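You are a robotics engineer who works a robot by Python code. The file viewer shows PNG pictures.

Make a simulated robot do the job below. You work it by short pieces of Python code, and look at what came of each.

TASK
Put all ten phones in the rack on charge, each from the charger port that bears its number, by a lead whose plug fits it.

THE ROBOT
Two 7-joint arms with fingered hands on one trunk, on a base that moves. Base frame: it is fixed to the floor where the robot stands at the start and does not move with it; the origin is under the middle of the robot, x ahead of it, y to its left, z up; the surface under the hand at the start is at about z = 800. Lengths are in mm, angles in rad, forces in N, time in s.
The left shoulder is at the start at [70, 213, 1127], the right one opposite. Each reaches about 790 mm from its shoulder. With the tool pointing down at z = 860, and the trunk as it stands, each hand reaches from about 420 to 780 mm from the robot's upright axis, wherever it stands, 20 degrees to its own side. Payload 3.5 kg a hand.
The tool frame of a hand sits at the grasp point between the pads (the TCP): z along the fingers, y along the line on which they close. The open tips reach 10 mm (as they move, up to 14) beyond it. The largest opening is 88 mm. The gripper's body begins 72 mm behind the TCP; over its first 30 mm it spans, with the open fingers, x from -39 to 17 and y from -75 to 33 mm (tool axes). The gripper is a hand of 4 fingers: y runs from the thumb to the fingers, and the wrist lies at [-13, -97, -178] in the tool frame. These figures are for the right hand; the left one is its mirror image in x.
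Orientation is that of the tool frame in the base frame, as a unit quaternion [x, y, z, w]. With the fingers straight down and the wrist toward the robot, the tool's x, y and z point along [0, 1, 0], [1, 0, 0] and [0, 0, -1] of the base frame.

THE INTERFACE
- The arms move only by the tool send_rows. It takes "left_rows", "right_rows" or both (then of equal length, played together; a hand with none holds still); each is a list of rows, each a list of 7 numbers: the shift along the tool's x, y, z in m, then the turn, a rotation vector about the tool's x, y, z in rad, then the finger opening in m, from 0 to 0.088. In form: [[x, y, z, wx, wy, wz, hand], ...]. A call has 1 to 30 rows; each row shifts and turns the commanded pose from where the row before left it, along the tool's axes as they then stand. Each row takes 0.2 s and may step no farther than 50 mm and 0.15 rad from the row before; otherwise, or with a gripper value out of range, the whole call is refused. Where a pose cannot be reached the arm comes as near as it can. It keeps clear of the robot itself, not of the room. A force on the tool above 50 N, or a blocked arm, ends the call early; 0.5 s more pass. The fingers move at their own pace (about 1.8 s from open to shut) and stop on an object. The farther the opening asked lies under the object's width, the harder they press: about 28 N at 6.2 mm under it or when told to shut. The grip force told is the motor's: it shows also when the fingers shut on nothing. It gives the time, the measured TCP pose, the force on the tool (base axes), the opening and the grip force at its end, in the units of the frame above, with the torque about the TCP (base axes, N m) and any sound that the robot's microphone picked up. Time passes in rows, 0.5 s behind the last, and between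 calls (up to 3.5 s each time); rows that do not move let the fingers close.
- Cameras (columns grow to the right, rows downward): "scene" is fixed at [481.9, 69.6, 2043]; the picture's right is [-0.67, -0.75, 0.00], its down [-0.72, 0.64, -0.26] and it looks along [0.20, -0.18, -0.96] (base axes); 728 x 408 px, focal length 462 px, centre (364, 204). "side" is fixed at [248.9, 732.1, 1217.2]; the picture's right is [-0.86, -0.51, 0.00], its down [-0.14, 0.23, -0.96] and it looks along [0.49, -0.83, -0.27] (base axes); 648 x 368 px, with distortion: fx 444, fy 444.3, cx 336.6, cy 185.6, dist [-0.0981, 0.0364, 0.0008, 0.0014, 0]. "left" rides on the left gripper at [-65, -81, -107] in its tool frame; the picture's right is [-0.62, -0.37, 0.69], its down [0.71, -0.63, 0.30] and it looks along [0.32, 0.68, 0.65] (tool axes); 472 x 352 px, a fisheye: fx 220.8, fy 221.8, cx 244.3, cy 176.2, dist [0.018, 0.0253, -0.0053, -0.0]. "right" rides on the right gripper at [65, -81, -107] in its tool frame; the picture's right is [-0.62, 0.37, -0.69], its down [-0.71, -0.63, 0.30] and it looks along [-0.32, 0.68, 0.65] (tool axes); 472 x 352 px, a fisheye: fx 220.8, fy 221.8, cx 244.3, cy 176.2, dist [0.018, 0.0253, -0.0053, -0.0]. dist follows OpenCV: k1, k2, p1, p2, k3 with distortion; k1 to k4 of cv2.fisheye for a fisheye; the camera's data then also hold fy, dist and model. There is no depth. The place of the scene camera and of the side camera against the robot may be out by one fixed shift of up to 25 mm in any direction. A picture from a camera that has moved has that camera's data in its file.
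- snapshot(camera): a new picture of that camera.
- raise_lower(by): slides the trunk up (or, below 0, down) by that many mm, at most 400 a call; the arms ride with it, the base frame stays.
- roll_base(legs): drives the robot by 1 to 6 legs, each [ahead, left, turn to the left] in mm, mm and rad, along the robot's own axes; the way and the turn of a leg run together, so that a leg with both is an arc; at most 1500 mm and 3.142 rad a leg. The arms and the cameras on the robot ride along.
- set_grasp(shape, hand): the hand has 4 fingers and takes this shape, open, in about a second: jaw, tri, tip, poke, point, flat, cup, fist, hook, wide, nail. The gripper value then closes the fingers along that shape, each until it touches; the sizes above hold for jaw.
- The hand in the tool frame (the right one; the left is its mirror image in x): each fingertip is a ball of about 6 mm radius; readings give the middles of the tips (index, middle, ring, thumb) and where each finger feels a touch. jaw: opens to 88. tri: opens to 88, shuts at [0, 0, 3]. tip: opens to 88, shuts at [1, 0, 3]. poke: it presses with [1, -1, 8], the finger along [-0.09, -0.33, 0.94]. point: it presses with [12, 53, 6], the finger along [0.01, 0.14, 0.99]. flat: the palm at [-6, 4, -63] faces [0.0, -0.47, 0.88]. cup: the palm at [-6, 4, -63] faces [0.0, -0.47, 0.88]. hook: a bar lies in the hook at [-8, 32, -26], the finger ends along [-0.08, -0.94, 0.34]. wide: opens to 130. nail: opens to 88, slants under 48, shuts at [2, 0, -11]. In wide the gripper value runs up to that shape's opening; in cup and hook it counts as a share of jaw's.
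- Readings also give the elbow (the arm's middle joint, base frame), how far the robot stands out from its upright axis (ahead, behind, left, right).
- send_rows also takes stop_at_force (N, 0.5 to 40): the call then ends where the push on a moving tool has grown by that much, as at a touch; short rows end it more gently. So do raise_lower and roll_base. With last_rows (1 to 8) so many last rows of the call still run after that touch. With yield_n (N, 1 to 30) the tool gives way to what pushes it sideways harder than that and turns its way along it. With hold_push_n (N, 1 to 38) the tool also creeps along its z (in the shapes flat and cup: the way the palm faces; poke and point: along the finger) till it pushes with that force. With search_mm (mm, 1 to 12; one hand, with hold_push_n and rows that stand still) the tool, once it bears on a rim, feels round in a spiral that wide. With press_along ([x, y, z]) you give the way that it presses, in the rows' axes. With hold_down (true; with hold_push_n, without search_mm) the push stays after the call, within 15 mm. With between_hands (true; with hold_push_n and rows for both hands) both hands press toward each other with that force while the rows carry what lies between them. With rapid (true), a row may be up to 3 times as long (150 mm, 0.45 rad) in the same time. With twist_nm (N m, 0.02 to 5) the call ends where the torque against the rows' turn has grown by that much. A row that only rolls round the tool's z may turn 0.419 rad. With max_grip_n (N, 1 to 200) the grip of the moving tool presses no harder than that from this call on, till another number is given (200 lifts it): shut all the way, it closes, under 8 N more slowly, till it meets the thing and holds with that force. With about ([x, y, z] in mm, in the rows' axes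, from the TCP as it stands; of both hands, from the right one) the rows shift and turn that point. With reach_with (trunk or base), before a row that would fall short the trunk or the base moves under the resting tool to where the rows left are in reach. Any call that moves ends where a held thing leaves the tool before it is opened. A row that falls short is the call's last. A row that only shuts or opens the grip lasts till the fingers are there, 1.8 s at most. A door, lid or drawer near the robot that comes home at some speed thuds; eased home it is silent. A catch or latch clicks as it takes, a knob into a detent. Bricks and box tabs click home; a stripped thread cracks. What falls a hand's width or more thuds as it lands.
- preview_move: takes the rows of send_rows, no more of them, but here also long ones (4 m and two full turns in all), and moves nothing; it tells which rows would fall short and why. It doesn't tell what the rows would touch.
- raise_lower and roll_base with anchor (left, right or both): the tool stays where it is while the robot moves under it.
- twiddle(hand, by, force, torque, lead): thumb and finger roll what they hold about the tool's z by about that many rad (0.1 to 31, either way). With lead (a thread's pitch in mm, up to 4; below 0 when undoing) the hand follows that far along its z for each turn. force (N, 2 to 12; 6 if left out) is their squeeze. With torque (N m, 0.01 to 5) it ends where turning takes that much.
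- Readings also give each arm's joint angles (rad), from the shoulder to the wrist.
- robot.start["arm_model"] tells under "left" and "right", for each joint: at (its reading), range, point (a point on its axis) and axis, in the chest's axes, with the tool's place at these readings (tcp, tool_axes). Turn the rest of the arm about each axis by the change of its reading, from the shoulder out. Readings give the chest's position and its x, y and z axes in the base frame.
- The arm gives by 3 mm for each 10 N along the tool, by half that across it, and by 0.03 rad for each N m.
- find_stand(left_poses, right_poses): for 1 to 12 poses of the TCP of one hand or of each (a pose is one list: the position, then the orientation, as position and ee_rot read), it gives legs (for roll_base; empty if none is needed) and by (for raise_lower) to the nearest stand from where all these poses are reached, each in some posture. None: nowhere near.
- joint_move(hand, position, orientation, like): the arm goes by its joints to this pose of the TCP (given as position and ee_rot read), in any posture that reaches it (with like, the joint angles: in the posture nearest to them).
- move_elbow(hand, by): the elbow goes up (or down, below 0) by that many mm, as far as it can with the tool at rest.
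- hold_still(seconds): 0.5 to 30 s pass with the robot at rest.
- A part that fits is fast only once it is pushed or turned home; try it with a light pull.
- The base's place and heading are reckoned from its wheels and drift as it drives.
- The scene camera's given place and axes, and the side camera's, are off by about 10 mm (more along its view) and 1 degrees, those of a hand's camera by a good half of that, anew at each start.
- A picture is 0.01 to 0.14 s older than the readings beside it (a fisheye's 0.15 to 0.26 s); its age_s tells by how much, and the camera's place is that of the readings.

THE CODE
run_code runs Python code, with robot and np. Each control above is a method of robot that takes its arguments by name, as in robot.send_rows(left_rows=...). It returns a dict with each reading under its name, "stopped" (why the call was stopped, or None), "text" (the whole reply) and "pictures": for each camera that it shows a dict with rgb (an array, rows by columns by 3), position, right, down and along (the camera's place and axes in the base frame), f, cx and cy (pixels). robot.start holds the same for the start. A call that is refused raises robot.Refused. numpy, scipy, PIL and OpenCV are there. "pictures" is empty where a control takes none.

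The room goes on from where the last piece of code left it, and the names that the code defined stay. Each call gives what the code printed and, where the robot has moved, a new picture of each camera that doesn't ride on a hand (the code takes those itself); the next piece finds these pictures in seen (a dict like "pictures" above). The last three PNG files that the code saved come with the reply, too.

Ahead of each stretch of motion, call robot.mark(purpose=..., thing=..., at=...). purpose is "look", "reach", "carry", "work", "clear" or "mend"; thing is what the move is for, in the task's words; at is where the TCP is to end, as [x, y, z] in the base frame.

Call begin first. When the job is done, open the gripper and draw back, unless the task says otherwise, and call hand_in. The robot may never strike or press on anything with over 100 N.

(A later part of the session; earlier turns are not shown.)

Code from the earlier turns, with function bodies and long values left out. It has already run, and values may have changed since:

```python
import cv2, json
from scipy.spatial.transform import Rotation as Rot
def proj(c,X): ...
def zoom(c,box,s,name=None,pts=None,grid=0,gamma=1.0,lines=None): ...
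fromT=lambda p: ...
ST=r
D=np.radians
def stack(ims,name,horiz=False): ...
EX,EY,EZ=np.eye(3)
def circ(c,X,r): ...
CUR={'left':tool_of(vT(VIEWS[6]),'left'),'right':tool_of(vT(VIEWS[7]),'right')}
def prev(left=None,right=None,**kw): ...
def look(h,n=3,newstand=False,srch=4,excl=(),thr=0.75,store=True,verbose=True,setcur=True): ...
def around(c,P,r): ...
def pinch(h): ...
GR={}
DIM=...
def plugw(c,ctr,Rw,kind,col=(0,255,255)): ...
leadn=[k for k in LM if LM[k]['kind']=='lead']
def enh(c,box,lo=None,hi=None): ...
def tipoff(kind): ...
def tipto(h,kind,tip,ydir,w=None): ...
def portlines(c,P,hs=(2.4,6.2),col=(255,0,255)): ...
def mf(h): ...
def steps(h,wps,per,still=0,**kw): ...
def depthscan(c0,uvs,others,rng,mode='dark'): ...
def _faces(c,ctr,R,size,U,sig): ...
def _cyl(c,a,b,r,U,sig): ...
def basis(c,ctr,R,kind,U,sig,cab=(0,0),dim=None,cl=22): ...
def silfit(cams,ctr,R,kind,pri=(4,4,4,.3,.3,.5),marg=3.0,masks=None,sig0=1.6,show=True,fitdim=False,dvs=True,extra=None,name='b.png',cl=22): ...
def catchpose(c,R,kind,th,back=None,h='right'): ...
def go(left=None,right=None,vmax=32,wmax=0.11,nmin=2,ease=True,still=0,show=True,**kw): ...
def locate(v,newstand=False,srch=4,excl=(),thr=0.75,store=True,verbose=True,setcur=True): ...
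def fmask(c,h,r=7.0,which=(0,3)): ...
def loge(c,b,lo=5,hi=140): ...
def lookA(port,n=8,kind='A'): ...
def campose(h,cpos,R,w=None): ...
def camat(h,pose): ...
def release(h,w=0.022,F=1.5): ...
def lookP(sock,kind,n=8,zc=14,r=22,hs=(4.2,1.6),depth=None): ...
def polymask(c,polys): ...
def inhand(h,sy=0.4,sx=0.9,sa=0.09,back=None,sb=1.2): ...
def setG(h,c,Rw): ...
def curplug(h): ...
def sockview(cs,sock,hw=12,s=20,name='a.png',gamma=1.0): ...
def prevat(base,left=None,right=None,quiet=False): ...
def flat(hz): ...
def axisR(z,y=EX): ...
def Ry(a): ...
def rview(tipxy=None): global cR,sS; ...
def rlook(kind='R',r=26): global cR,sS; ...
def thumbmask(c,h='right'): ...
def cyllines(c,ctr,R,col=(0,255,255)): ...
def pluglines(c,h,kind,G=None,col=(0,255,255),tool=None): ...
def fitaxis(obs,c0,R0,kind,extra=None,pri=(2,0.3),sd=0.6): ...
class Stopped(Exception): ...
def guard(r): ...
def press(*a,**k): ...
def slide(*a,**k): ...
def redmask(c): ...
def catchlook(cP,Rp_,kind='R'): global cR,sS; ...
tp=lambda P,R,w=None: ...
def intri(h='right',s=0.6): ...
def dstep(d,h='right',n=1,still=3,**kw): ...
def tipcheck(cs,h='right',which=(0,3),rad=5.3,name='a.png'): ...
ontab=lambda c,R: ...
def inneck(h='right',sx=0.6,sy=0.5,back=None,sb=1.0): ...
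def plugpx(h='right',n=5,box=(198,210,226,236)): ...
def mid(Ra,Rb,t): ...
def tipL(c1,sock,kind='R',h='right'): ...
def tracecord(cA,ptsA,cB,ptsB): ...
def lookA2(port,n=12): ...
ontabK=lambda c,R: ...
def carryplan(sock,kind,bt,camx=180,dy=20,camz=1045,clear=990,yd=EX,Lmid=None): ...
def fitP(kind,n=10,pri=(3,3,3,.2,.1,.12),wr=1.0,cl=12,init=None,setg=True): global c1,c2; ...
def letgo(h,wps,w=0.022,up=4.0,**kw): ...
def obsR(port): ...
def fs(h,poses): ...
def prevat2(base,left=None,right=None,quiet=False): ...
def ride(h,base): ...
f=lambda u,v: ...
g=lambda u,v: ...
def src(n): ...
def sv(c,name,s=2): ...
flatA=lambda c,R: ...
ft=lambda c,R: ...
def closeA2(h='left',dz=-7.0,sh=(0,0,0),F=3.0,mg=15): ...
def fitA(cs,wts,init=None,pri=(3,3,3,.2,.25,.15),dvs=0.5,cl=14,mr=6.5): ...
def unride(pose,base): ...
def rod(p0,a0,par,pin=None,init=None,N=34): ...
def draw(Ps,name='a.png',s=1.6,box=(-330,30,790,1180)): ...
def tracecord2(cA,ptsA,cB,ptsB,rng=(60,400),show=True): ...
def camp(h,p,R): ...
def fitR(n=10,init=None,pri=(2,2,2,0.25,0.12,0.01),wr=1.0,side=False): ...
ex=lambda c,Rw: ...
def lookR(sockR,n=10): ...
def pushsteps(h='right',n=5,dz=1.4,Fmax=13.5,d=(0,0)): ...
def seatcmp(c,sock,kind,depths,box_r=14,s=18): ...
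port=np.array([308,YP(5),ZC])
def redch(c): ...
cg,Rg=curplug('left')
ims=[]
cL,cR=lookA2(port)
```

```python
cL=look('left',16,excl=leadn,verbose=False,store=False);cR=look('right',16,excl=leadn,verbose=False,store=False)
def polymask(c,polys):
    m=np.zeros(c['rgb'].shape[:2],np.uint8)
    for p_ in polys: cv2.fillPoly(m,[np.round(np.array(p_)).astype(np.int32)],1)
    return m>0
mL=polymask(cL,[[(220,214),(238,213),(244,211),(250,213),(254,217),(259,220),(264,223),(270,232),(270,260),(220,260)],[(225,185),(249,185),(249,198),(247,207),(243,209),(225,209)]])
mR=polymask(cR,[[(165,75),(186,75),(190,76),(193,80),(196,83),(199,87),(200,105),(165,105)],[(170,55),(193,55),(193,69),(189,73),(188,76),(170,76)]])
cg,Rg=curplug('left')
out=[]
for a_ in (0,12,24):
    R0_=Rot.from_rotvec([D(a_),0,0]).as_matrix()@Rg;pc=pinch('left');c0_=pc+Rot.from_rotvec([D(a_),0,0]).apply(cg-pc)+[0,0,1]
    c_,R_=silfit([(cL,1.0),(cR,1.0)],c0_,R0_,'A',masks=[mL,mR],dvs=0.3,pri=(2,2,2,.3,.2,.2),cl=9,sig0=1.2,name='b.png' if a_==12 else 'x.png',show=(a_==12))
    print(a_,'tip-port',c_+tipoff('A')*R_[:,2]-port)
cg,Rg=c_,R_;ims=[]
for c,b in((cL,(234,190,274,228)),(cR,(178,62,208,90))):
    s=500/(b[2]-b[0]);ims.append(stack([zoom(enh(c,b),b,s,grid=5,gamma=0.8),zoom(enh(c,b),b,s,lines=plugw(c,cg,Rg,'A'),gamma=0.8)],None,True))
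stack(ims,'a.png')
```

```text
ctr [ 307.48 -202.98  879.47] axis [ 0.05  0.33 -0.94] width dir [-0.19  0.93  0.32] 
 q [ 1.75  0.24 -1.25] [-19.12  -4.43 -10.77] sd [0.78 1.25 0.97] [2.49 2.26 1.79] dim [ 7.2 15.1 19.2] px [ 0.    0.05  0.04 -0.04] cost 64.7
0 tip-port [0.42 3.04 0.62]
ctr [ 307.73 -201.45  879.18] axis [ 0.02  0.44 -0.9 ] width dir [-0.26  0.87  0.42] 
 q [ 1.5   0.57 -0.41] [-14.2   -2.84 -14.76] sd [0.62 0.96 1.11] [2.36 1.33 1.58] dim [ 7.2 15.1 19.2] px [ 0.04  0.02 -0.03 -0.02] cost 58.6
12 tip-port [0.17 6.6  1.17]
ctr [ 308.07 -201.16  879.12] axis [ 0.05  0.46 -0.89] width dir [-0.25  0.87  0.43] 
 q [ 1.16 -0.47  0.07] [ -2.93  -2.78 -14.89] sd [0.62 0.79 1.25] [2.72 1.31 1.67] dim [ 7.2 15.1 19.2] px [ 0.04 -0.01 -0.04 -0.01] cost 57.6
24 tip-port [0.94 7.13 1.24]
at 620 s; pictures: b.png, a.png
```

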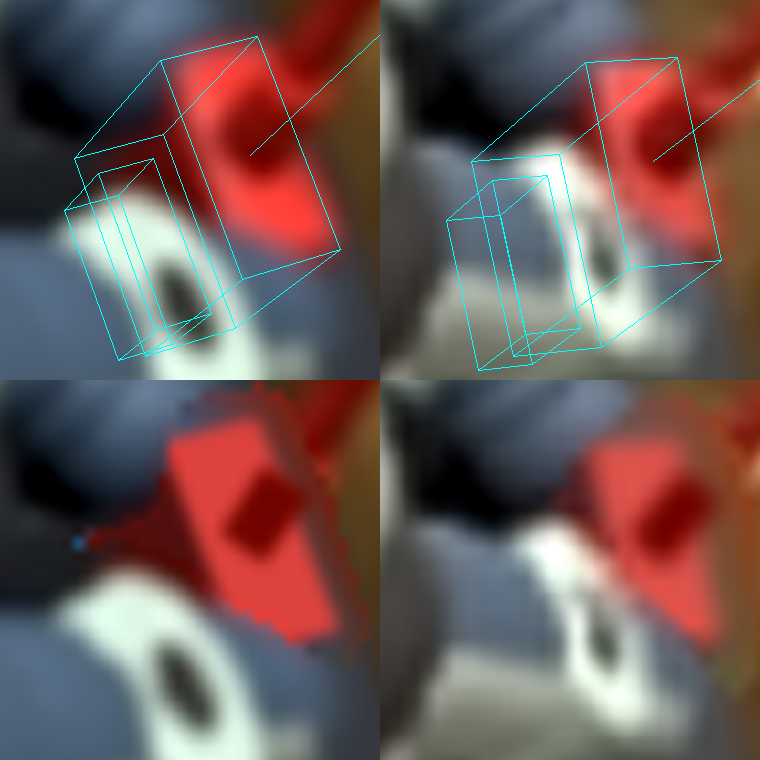

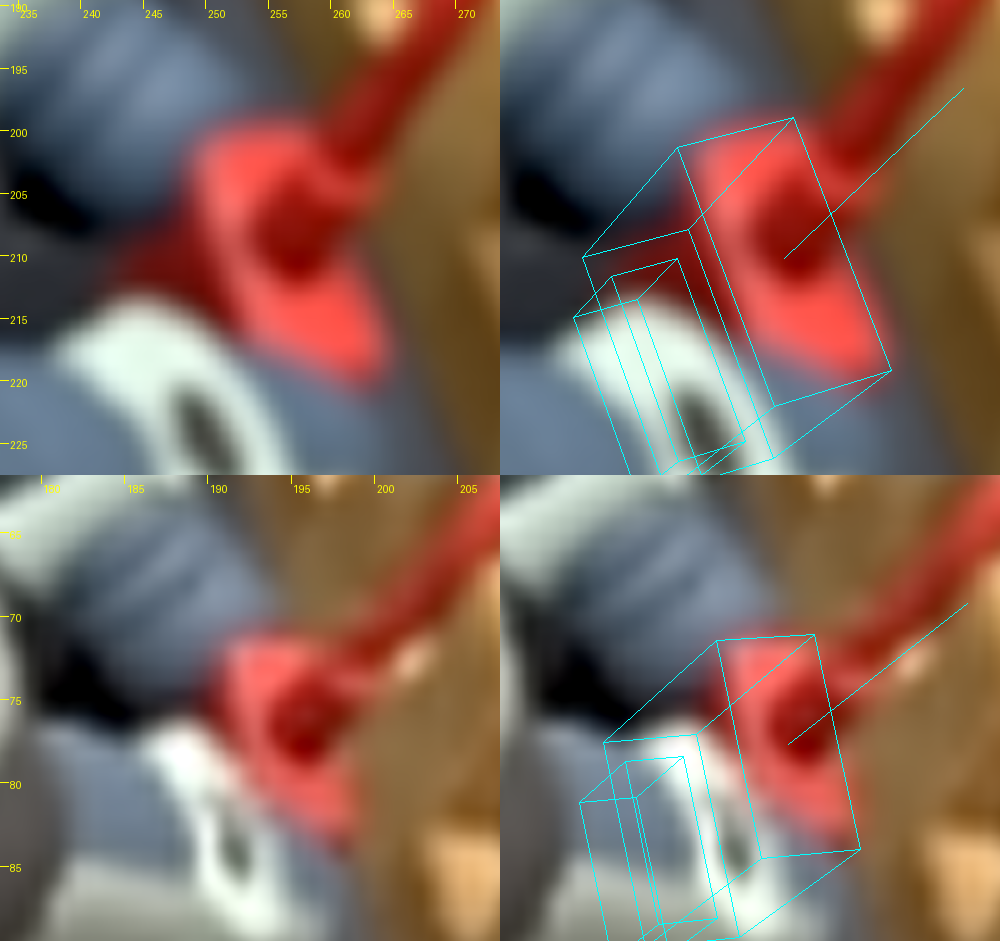

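```python
robot.mark(purpose='mend',thing='red lead, large plug',at=fromT(tipto('left','A',port+[0,0,5],EY)[0]).tolist())
p,R=CUR['left']
guard(steps('left',[(p+[0,2.5,0.3],R),(p+[-0.3,7.5,1.0],R),(p+[-0.5,7.0,8],R)],[2,3,2],still=2,max_grip_n=8))
print(ST['left_fingertips'],ST['left_touch'])
def fingermask(c,h='left'):
    "thumb and index of the left hand as capsules"
    m=np.zeros(c['rgb'].shape[:2],np.uint8);p,R=CUR[h];tp_=ST[h+'_fingertips']
    for i,dirn,r0,g in ((0,np.array([0,0.45,-0.9]),5.8,0.08),(3,np.array([0,-0.72,-0.69]),6.8,0.22)):
        for s in np.arange(0,26,1.5): cv2.fillConvexPoly(m,np.round(np.array(circ(c,p+R@(np.array(tp_[i])+s*dirn),r0+min(s,8)*g))).astype(np.int32),1)
    return m>0
def showA(cs,cg,Rg,name='a.png',masks=None):
    ims=[]
    for k,c in enumerate(cs):
        b=around(c,cg+Rg[:,2]*3,22);s=480/(b[2]-b[0]);e=enh(c,b);row=[zoom(e,b,s,grid=5,gamma=0.7),zoom(e,b,s,lines=plugw(c,cg,Rg,'A')+portlines(c,port),gamma=0.7)]
        if masks: 
            e2=dict(e);im=np.array(e['rgb'],np.float32);im[masks[k]]=im[masks[k]]*0.5+[0,110,0];e2['rgb']=im;row.append(zoom(e2,b,s,gamma=0.7))
        ims.append(stack(row,None,True))
    stack(ims,name)
cL=look('left',16,excl=leadn,verbose=False,store=False);cR=look('right',16,excl=leadn,verbose=False,store=False)
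ms=[fingermask(cL),fingermask(cR)];cg,Rg=curplug('left');showA([cL,cR],cg,Rg,masks=ms);print(cg+tipoff('A')*Rg[:,2]-port)
```

```text
t 622.2 stopped None [] cmd [-0.5  7.   8. ] read [-0.47  9.61  8.6 ] F [-0.09  0.25 -0.27] g 3.1 left_touch: [[0.7, 7.8, 3.0], -, -, [-0.3, -7.7, 3.2]]
[[-0.5, 11.1, 3.1], [6.8, -3.4, -46.9], [21.3, -4.9, -53.3], [0.3, -12.9, 3.0]] [[0.7, 7.8, 3.0], None, None, [-0.3, -7.7, 3.2]]
[0.49 4.34 4.69]
at 622 s; pictures: scene, side, a.png
```

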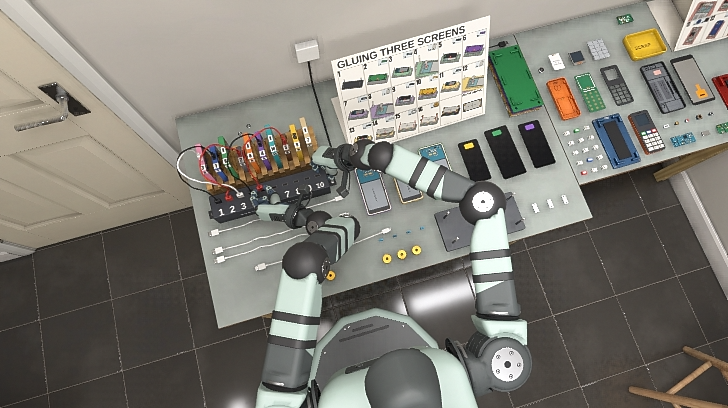

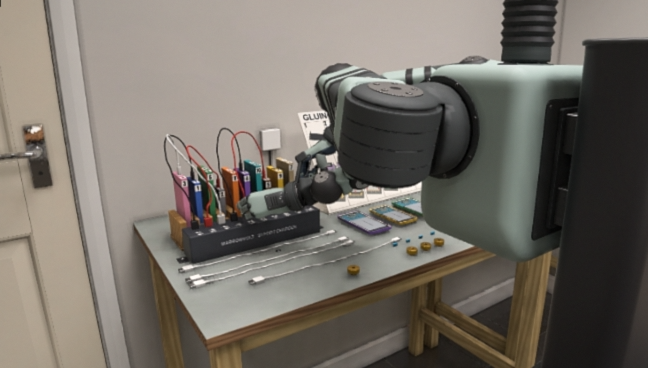

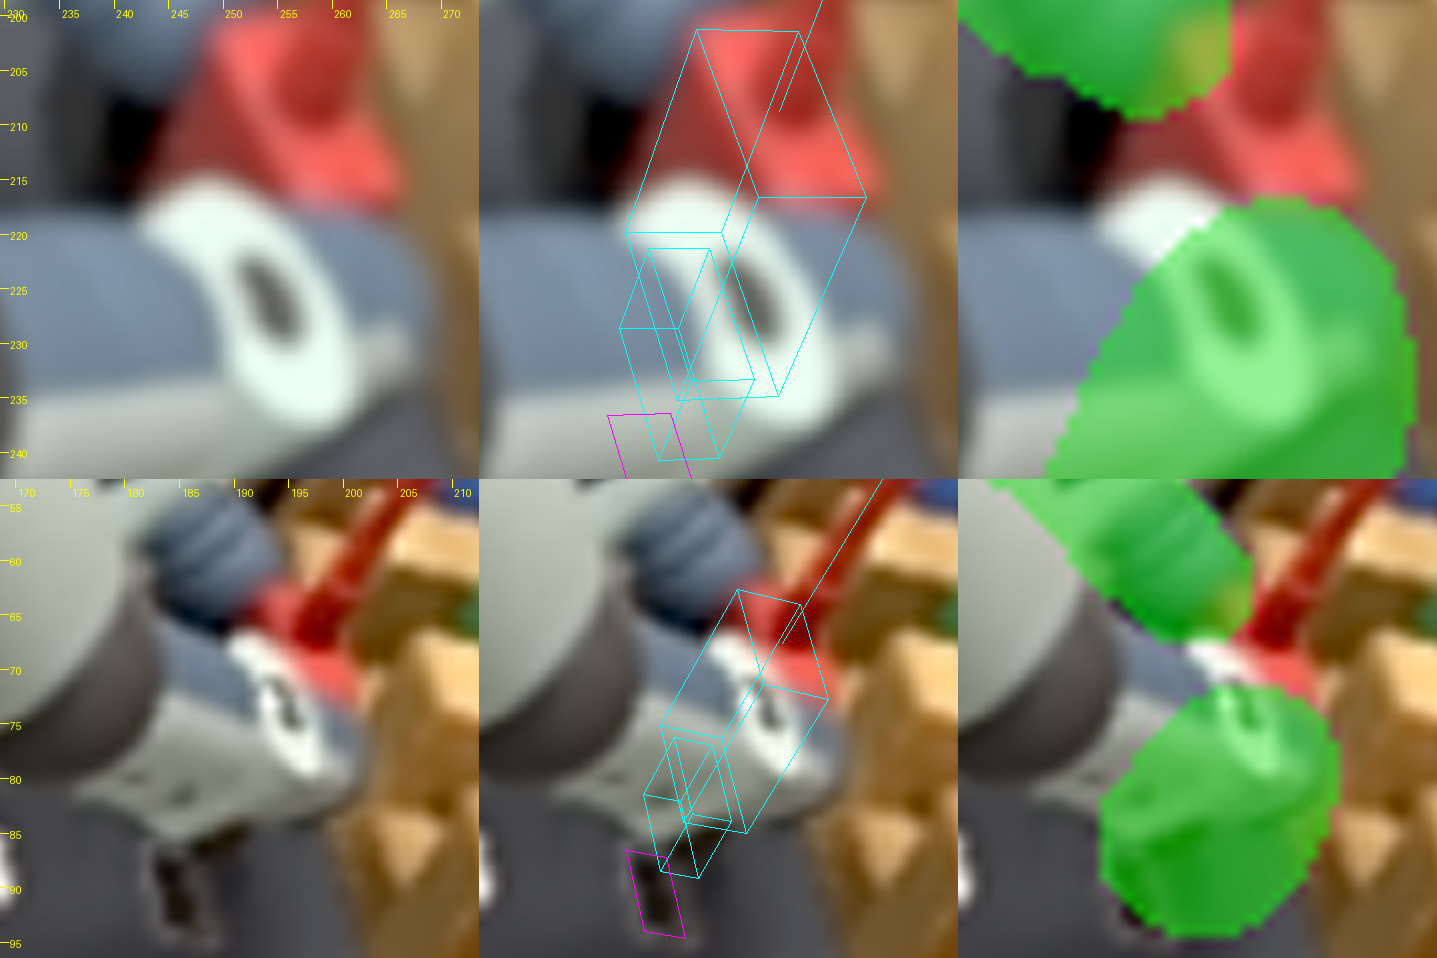

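```python
mL=polymask(cL,[[(220,215),(240,216),(245,213.5),(250,213.5),(255,216),(260,216.5),(265,218.5),(271,226),(271,238),(250,252),(220,260)],[(225,185),(249,185),(248.5,198),(247,206),(243,209),(225,209)]])
mR=polymask(cR,[[(165,66),(189,66),(193,66.5),(196,70),(200,73),(203,78),(201,83),(192,84.5),(186,86),(165,86)],[(170,50),(194,50),(194,61),(191,65),(190,67),(170,67)]])
for a_ in (-6,3,12):
    Q=Rot.from_rotvec([D(a_),0,0]);pc=pinch('left');cg,Rg=curplug('left')
    c_,R_=silfit([(cL,1.0),(cR,1.0)],pc+Q.apply(cg-pc)+[0,0,0.5],Q.as_matrix()@Rg,'A',masks=[mL,mR],dvs=0.3,pri=(2,2,2,.2,.2,.2),cl=7,sig0=1.2,show=(a_==3))
    print(a_,'tip-port',c_+tipoff('A')*R_[:,2]-port)
    if a_==3: cA_,RA_=c_,R_
b=(176,76,200,100);e=loge(cR,b,10,140)
stack([zoom(e,b,24,grid=5,gamma=1),zoom(e,b,24,gamma=1,lines=plugw(cR,cA_,RA_,'A')+portlines(cR,port))],'a.png',True)
```

```text
ctr [ 308.22 -196.64  886.76] axis [ 0.09  0.11 -0.99] width dir [-0.18  0.98  0.1 ] 
 q [ 0.18 -0.5  -1.75] [-12.15  -6.05  -9.94] sd [0.67 1.23 0.83] [1.89 1.56 1.63] dim [ 7.2 15.1 19.2] px [ 0.07  0.08 -0.11 -0.12] cost 65.5
-6 tip-port [1.87 5.43 7.06]
ctr [ 308.45 -196.23  886.55] axis [ 0.1   0.13 -0.99] width dir [-0.19  0.98  0.11] 
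 q [-0.05 -0.83 -1.42] [ -4.08  -5.79 -10.85] sd [0.67 1.1  1.  ] [1.96 1.55 1.66] dim [ 7.2 15.1 19.2] px [ 0.07  0.05 -0.12 -0.09] cost 65.0
3 tip-port [2.23 6.14 6.9 ]
ctr [ 308.63 -195.89  886.39] axis [ 0.1   0.14 -0.98] width dir [-0.19  0.97  0.12] 
 q [-0.23 -1.32 -1.15] [  4.12  -5.31 -11.66] sd [0.67 0.96 1.15] [2.01 1.52 1.69] dim [ 7.2 15.1 19.2] px [ 0.07  0.02 -0.13 -0.08] cost 66.7
12 tip-port [2.5  6.73 6.77]
at 622 s; pictures: b.png, a.png
```

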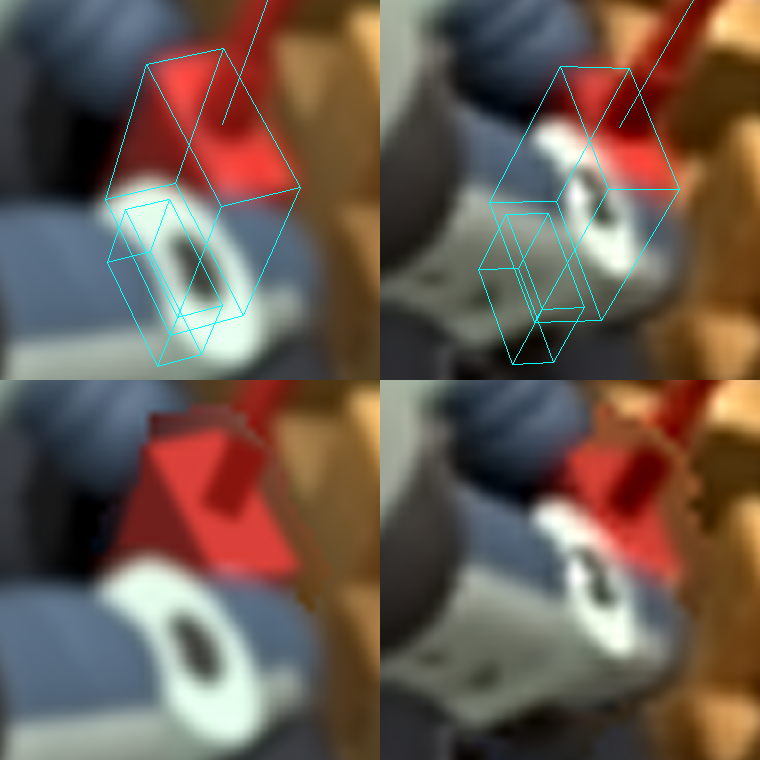

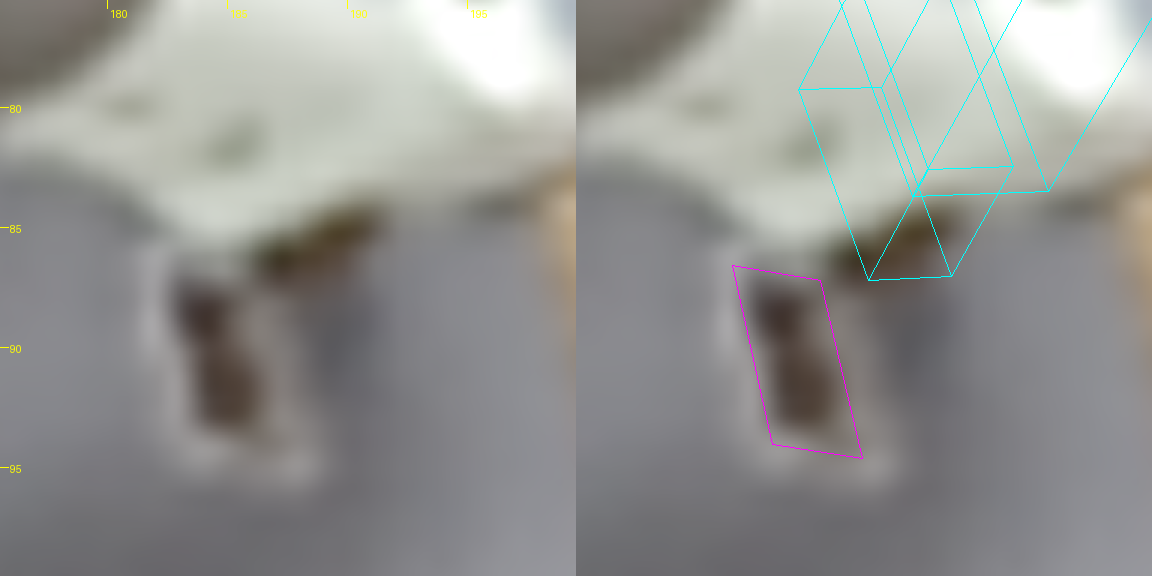

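```python
hx,hy,hl=DIM['A'][1]
def shellpts(c_,R_): 
    t=c_+tipoff('A')*R_[:,2];s=np.sign(R_[1,1]);q=np.array([t-s*6*R_[:,1]+k*2.25*R_[:,0] for k in (-1,1)]);return q[np.argsort(q[:,0])]
obs=np.array([(186.3,87.6),(189.9,87.3)])
ex=lambda c_,R_:list(((proj(cR,shellpts(c_,R_))-obs)/0.35).ravel())
cA_,RA_=silfit([(cL,1.0),(cR,1.0)],cA_,RA_,'A',masks=[mL,mR],dvs=0.3,pri=(2,2,2,.2,.2,.2),cl=7,sig0=1.2,extra=ex)
print(cA_+tipoff('A')*RA_[:,2]-port);setG('left',cA_,RA_);print(GR['left'])
Lh=tipto('left','A',port+[0,0,3.5],EY);print(Lh[0],Lh[1][:,2],np.degrees(Rot.from_matrix(Lh[1]@CUR['left'][1].T).as_rotvec()))
prev(left=[Lh,tipto('left','A',port-[0,0,12],EY)]);
```

```text
ctr [ 307.57 -197.02  886.92] axis [ 0.05  0.1  -0.99] width dir [-0.17  0.98  0.09] 
 q [ 0.95 -0.57 -0.55] [1.   3.15 0.92] sd [0.68 0.84 1.12] [1.07 0.79 1.45] dim [ 7.2 15.1 19.2] px [-0.04  0.08 -0.15 -0.12] cost 64.2
[0.43 4.87 7.14]
(array([ 2.9 , -1.12,  7.14]), array([[ 0.48, -0.03,  0.88],
       [-0.01,  1.  ,  0.04],
       [-0.88, -0.03,  0.48]]))
[ 303.13 -198.59  889.31] [ 0.88 -0.03 -0.48] [-5.73  3.23 -9.59]
4 ['every row is in reach']
at 622 s; pictures: scene, side, b.png
```

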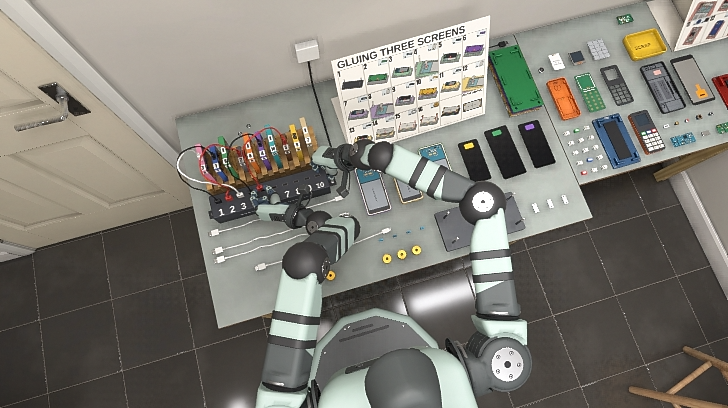

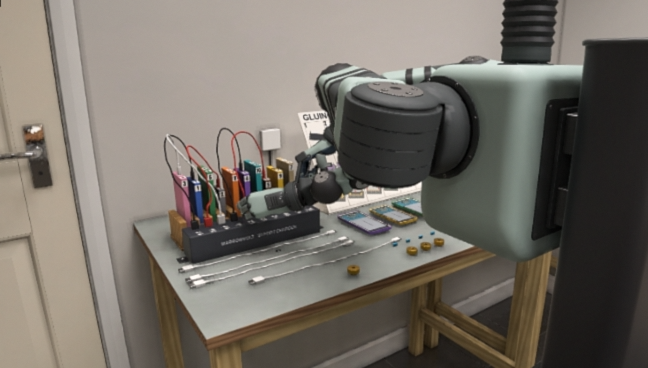

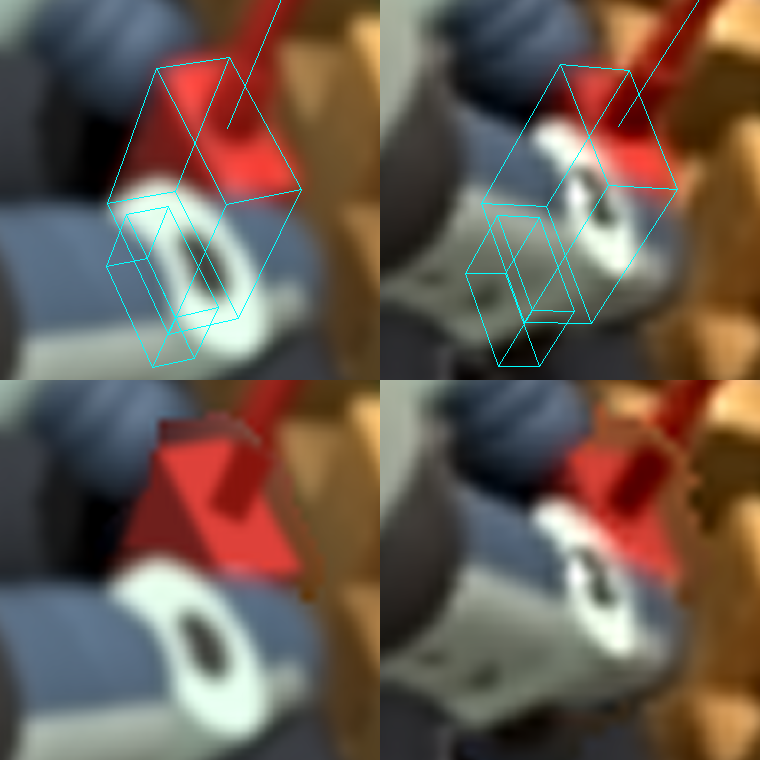

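```python
robot.mark(purpose='work',thing='red lead into port 5',at=fromT(tipto('left','A',port-[0,0,8.5],EY)[0]).tolist())
guard(go(left=[Lh],vmax=6,wmax=0.06,still=2))
def lookA3(port,n=14):
    cL=look('left',n,excl=leadn,verbose=False,store=False);cR=look('right',n,excl=leadn,verbose=False,store=False)
    cg,Rg=curplug('left');print('tip-port',cg+tipoff('A')*Rg[:,2]-port,'axis',Rg[:,2],'wdir',Rg[:,1],'F',mf('left'),ST['left_fingertips'][0],ST['left_fingertips'][3],'nlm',len(cL['v'].get('M',{})),len(cR['v'].get('M',{})))
    b=around(cR,port+[0,0,3],12);e=loge(cR,b,10,140);s=480/(b[2]-b[0])
    r1=stack([zoom(e,b,s,grid=5,gamma=1),zoom(e,b,s,gamma=1,lines=plugw(cR,cg,Rg,'A')+portlines(cR,port))],None)
    b=(234,192,272,230);e=enh(cL,b);s=480/38
    r2=stack([zoom(e,b,s,grid=5,gamma=0.7),zoom(e,b,s,gamma=0.7,lines=plugw(cL,cg,Rg,'A'))],None)
    b=around(cR,cg-Rg[:,2]*4,14);e=enh(cR,b);s=480/(b[2]-b[0])
    r3=stack([zoom(e,b,s,grid=5,gamma=0.7),zoom(e,b,s,gamma=0.7,lines=plugw(cR,cg,Rg,'A'))],None)
    stack([r1,r2,r3],'a.png',True);return cL,cR
cL,cR=lookA3(port)
```

```text
t 623.7 stopped: None []
  left T [ 303.9 -200.4  890.4] F [ 0.4 -0.4  0.1] w 11.7 g 3.6 q [ 1.9  -0.28  0.41  1.56  1.27  0.36  2.29]  [[-0.2, 8.0, 3.3], -, -, [-0.3, -8.4, 3.2]]
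tip-port [-0.22  1.01  3.45] axis [ 0. -0. -1.] wdir [-0.  1. -0.] F [ 0.4  -0.42  0.09] [-0.5, 11.1, 3.1] [0.3, -12.9, 3.0] nlm 10 19
at 624 s; pictures: scene, side, a.png
```

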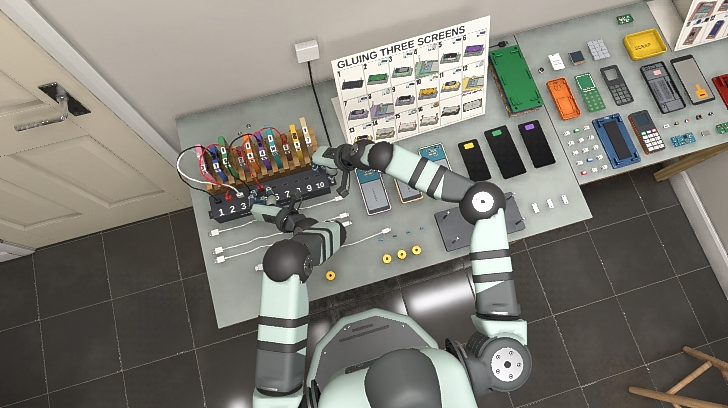

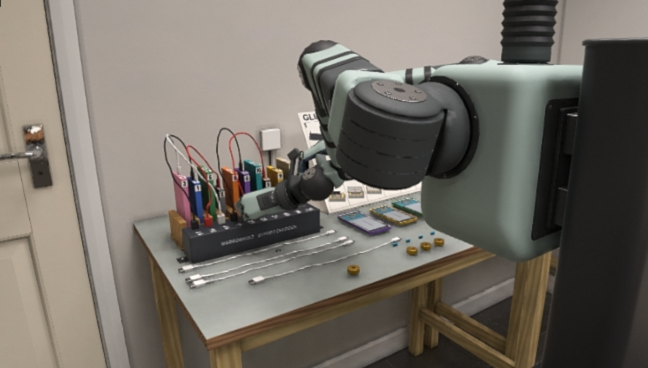

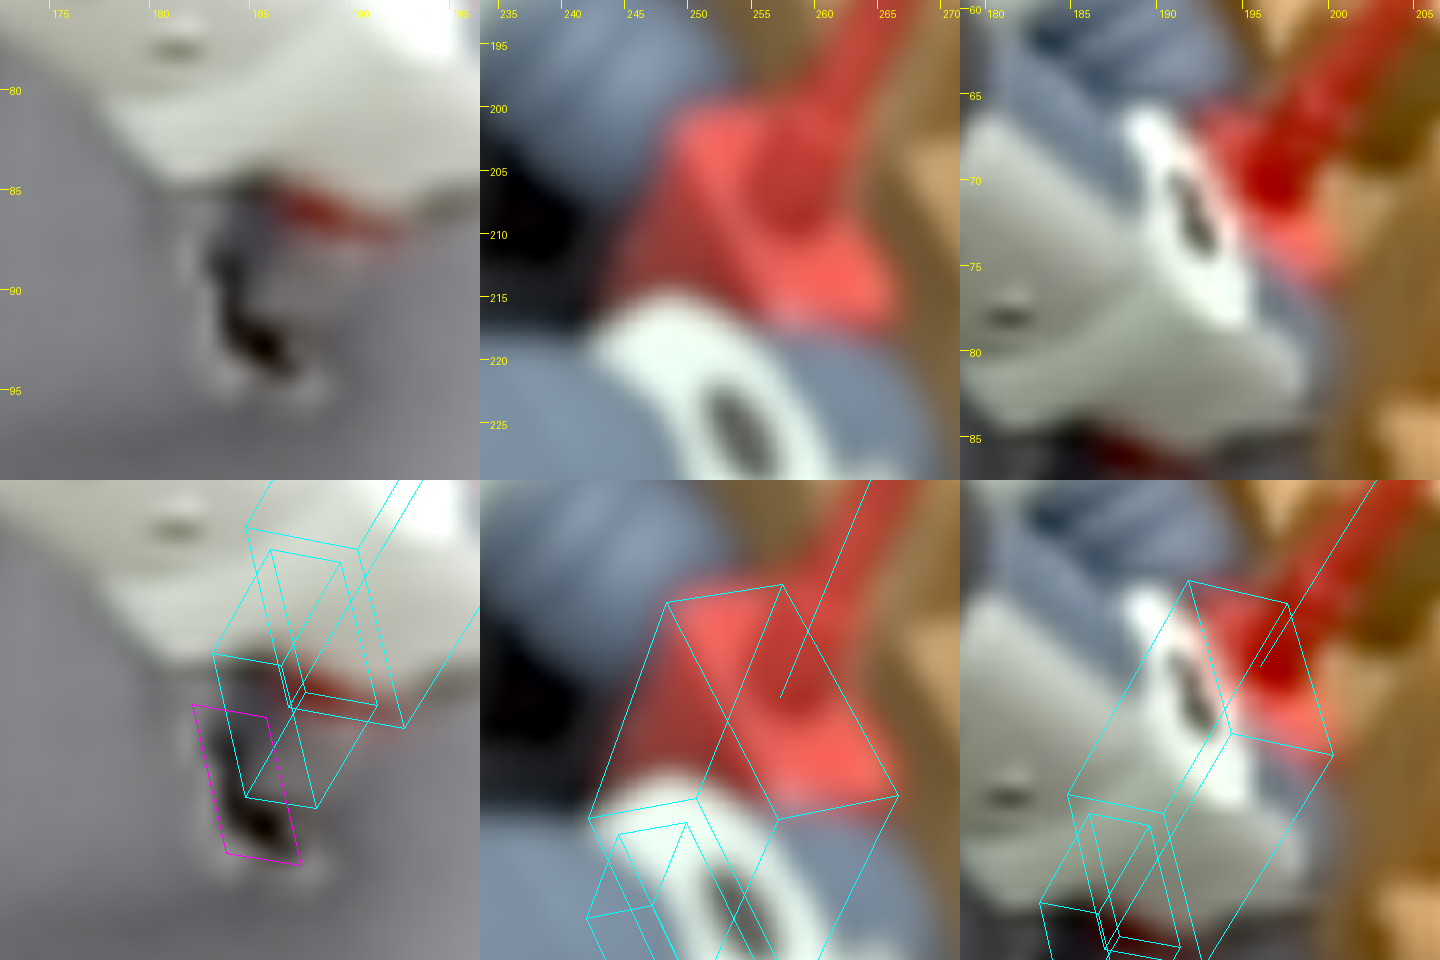

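```python
p,R=CUR['left']
guard(steps('left',[(p+[0.3,-0.4,-2],R),(p+[0.3,-0.4,-8.5],R)],[1,5],stop_at_force=2.5,still=1))
cL,cR=lookA3(port)
```

```text
t 625.1 stopped stopped in row 4 (left hand): the force  [] cmd [ 0.3 -0.4 -8.5] read [-0.31  0.18 -2.6 ] F [-0.76 -0.72  1.3 ] g 4.7 left_touch: [[-1.0, 8.1, 3.2], -, -, [1.6, -8.5, 3.6]]
tip-port [-0.11  0.18  0.81] axis [ 0. -0. -1.] wdir [-0.  1. -0.] F [-0.76 -0.72  1.3 ] [-1.0, 10.6, 3.6] [1.4, -13.1, 3.5] nlm 10 18
at 625 s; pictures: scene, side, a.png
```

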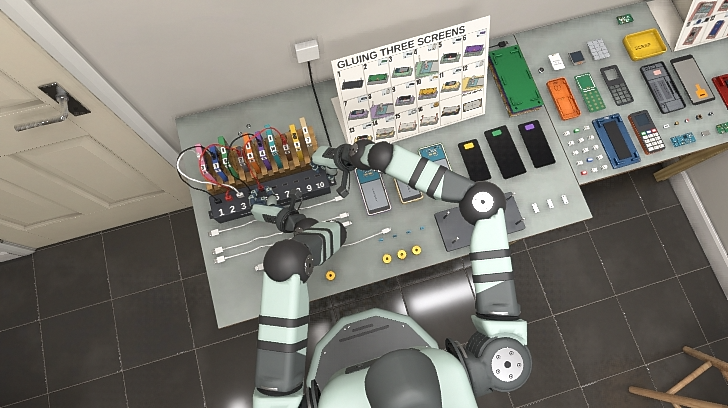

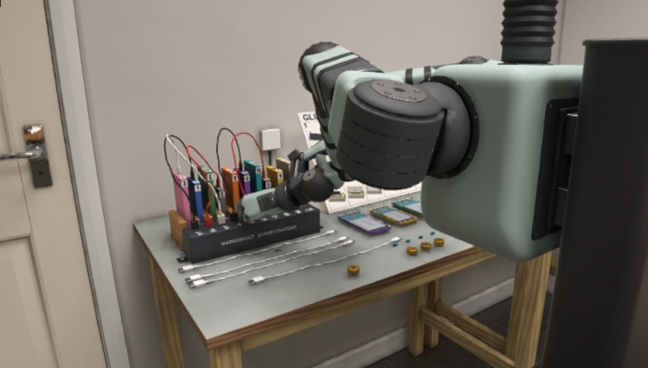

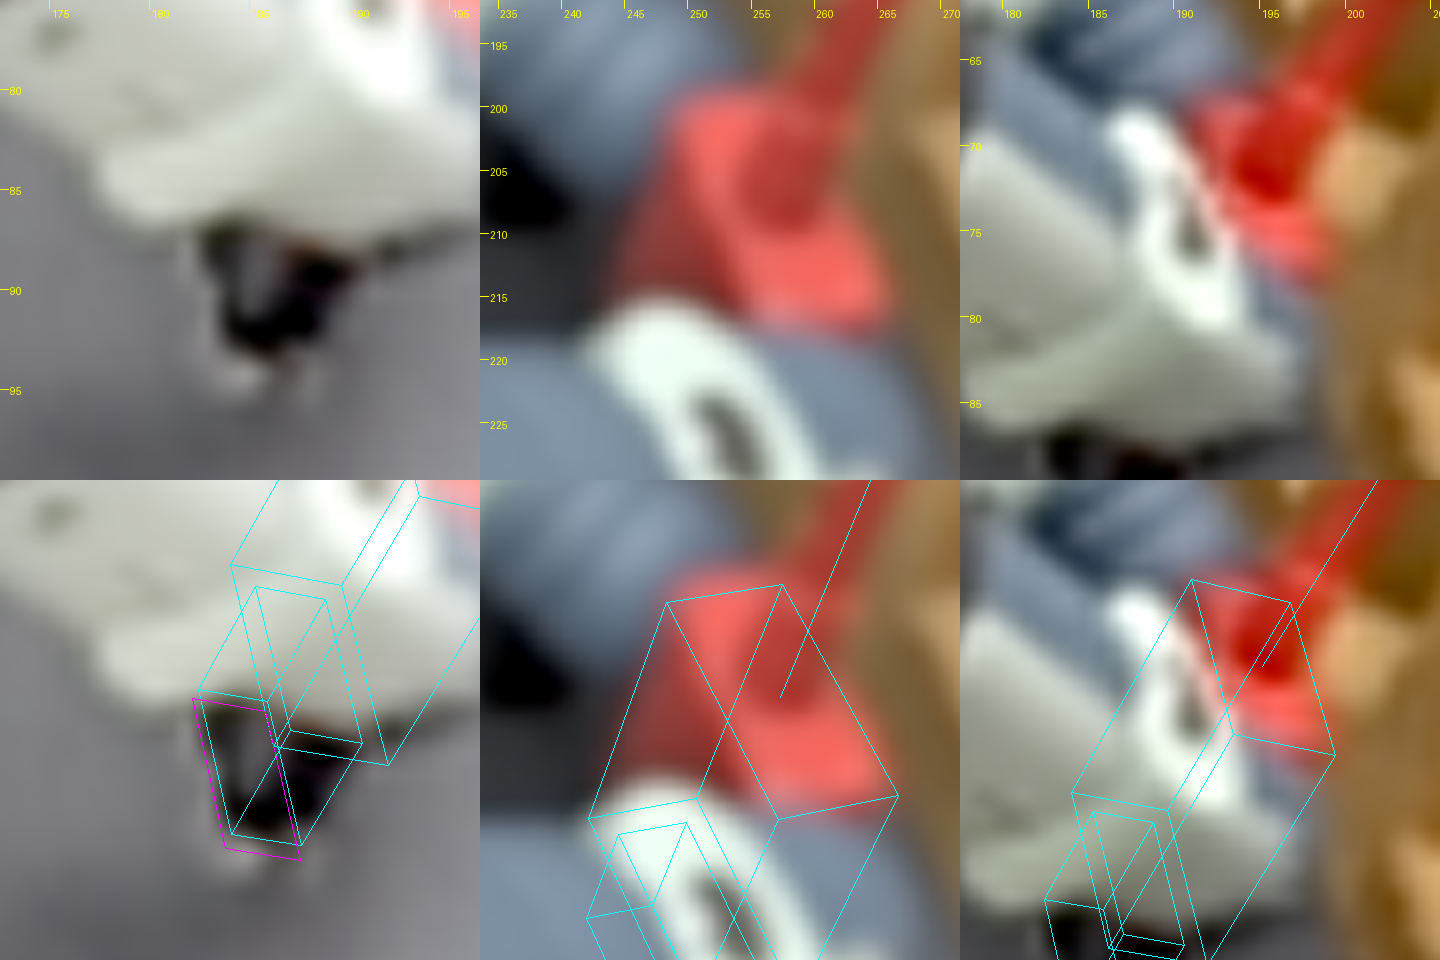

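```python
p,R=CUR['left']
guard(steps('left',[(p+[0,-0.4,2.0],R),(p+[0.1,-1.3,1.5],R),(p+[0.1,-1.3,-5.5],R)],[1,1,5],stop_at_force=3,still=1))
cL,cR=lookA3(port)
```

```text
t 626.7 stopped stopped in row 6 (left hand): the force  [] cmd [ 0.1 -1.3 -5.5] read [ 0.67 -0.89  0.6 ] F [-0.98 -0.49  1.1 ] g 5.5 left_touch: [[-0.8, 8.2, 3.3], -, -, [0.8, -8.0, 3.3]]
tip-port [-0.17 -0.54  0.8 ] axis [ 0.  0. -1.] wdir [-0.01  1.    0.  ] F [-0.98 -0.49  1.1 ] [0.2, 10.5, 2.5] [1.4, -13.1, 3.5] nlm 11 18
at 627 s; pictures: scene, side, a.png
```

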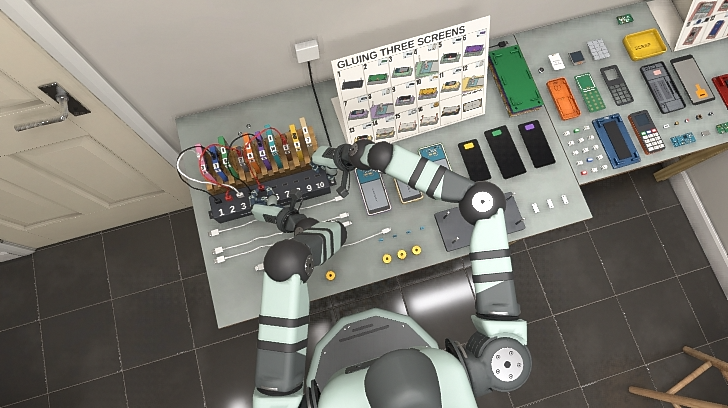

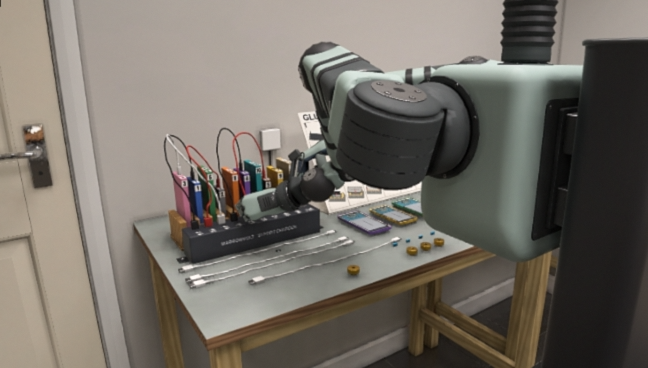

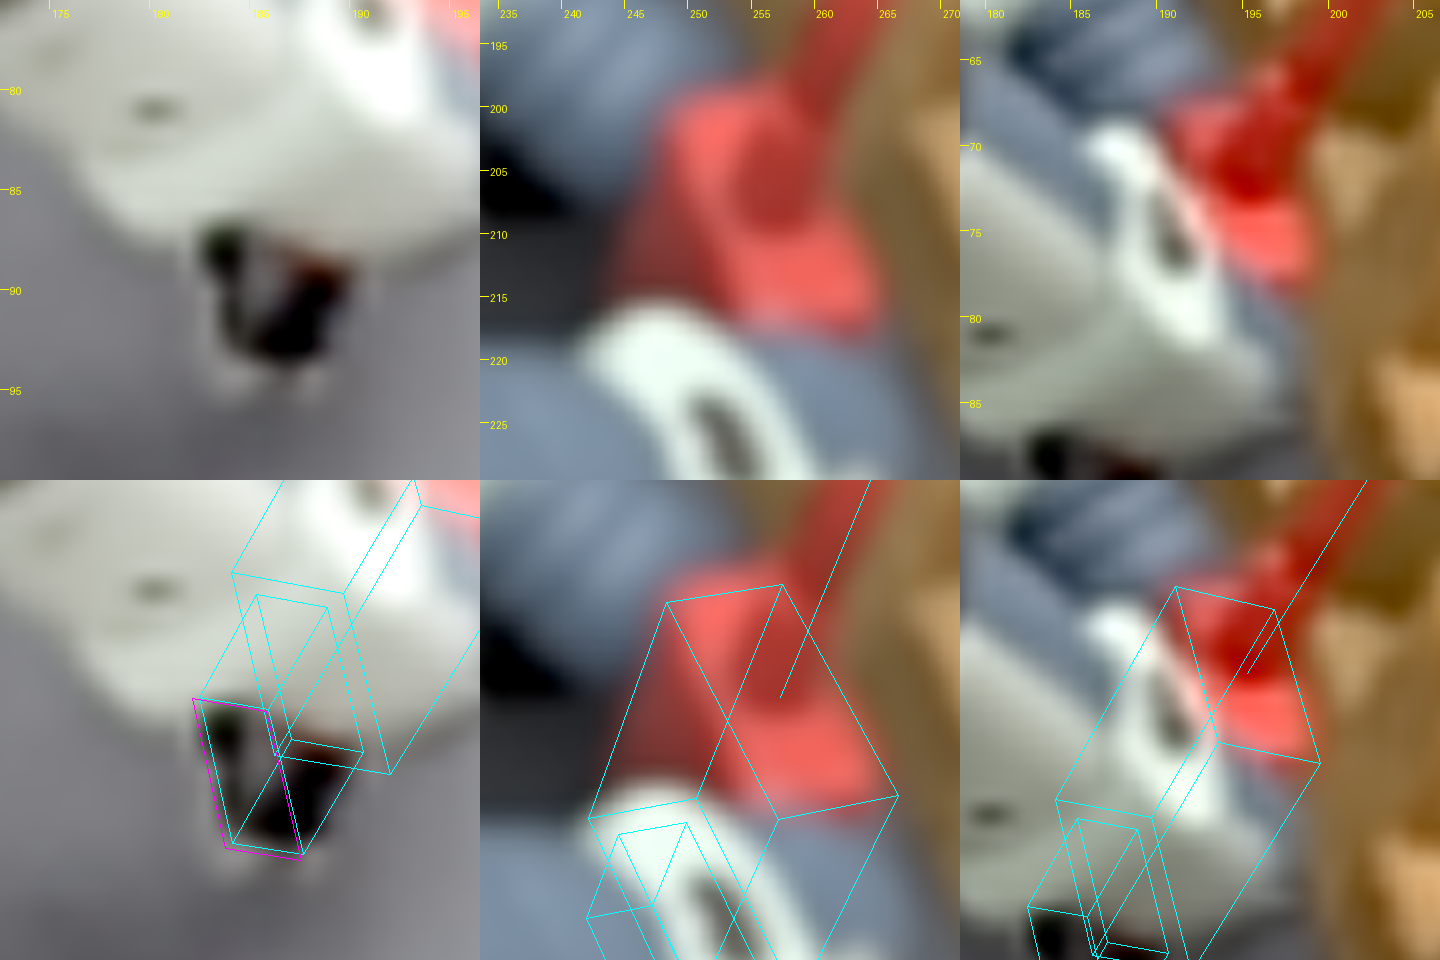

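```python
p,R=CUR['left']
guard(steps('left',[(p+[-0.3,-0.1,2.2],R),(p+[-1.4,-0.4,1.8],R),(p+[-1.4,-0.4,-5.5],R)],[1,1,5],stop_at_force=3,still=1))
cL,cR=lookA3(port)
```

```text
t 628.7 stopped stopped in row 7 (left hand): the force  [] cmd [-1.4 -0.4 -5.5] read [-1.92  0.49 -1.7 ] F [-0.18 -1.43  0.8 ] g 5.6 left_touch: [[-1.3, 8.0, 2.9], -, -, [-0.1, -7.9, 3.4]]
tip-port [-1.52 -1.22 -0.72] axis [ 0.  0. -1.] wdir [-0.01  1.    0.  ] F [-0.18 -1.43  0.8 ] [-1.1, 10.7, 2.4] [1.4, -13.1, 3.5] nlm 10 19
at 629 s; pictures: scene, side, a.png
```

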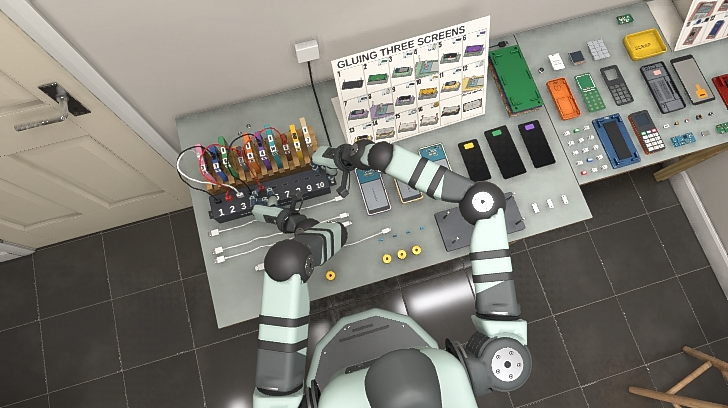

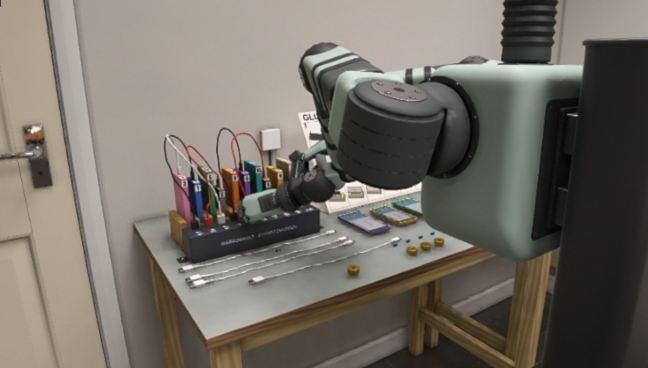

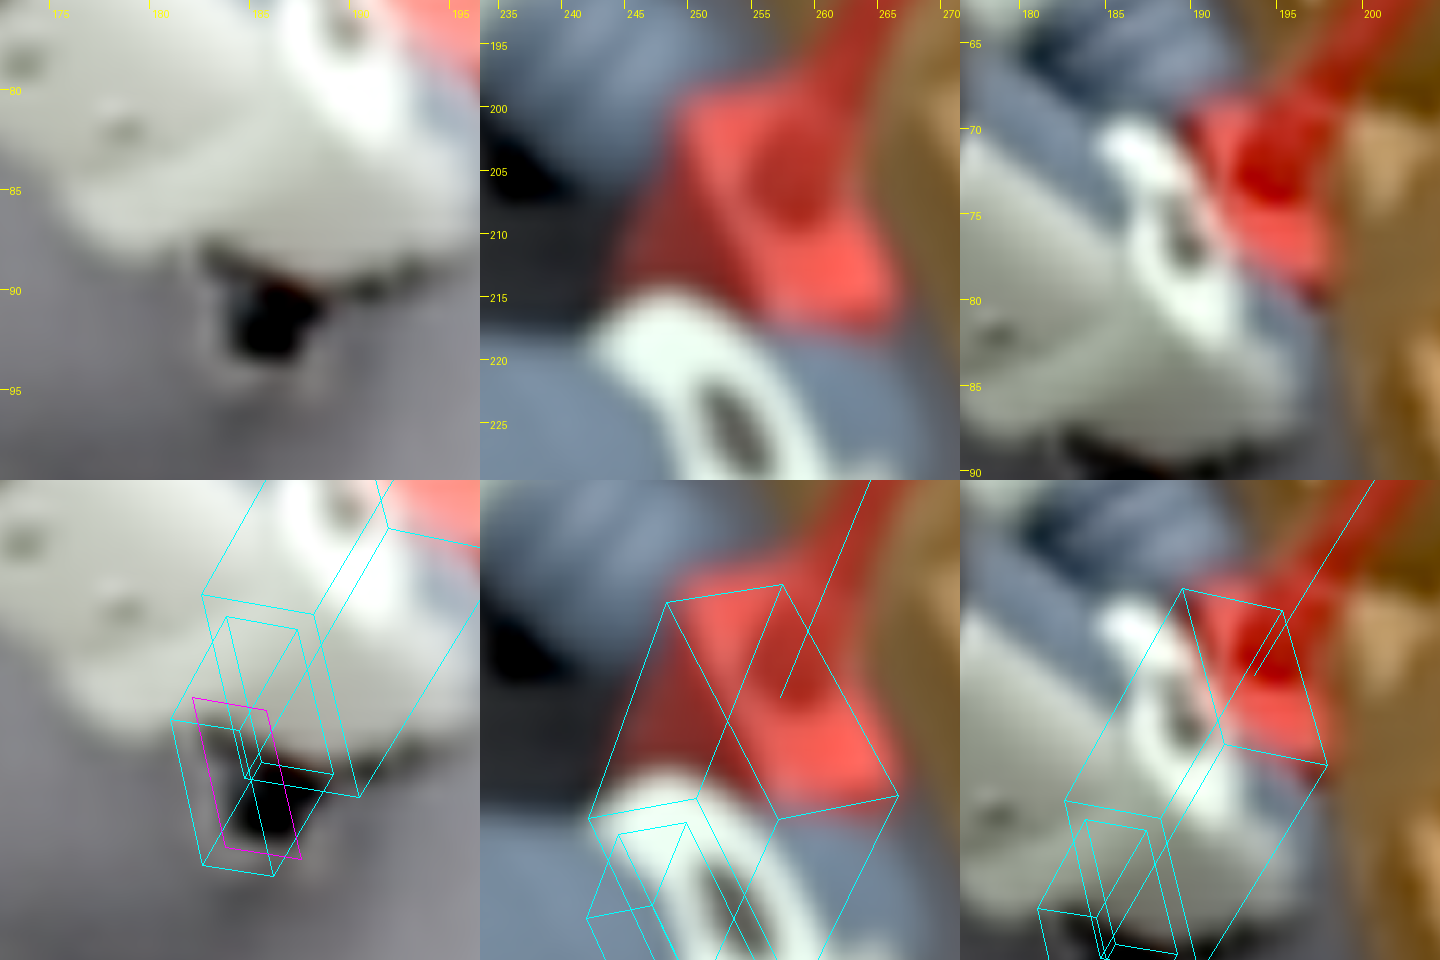

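```python
press('left',7,n=5,shift=(0.7,0.0,0),max_grip_n=20)
cL,cR=lookA3(port)
```

```text
t 630.0 stopped: None []
  left T [ 302.7 -201.   882.6] F [-1.  -0.7  4.5] w 10.0 g 19.3 q [ 1.88 -0.29  0.41  1.54  1.27  0.36  2.3 ]  [[-0.6, 7.7, 3.2], -, -, [-0.8, -7.6, 2.6]]
moved [ 0.31 -0.4  -4.1 ] meanF [-1.   -0.66  4.5 ] left_touch: [[-0.6, 7.7, 3.2], -, -, [-0.8, -7.6, 2.6]]
tip-port [-1.45 -1.14 -3.71] axis [ 0.  0. -1.] wdir [-0.01  1.    0.  ] F [-1.   -0.66  4.5 ] [-1.1, 10.7, 2.4] [-1.0, -10.7, 3.4] nlm 10 18
at 630 s; pictures: scene, side, a.png
```

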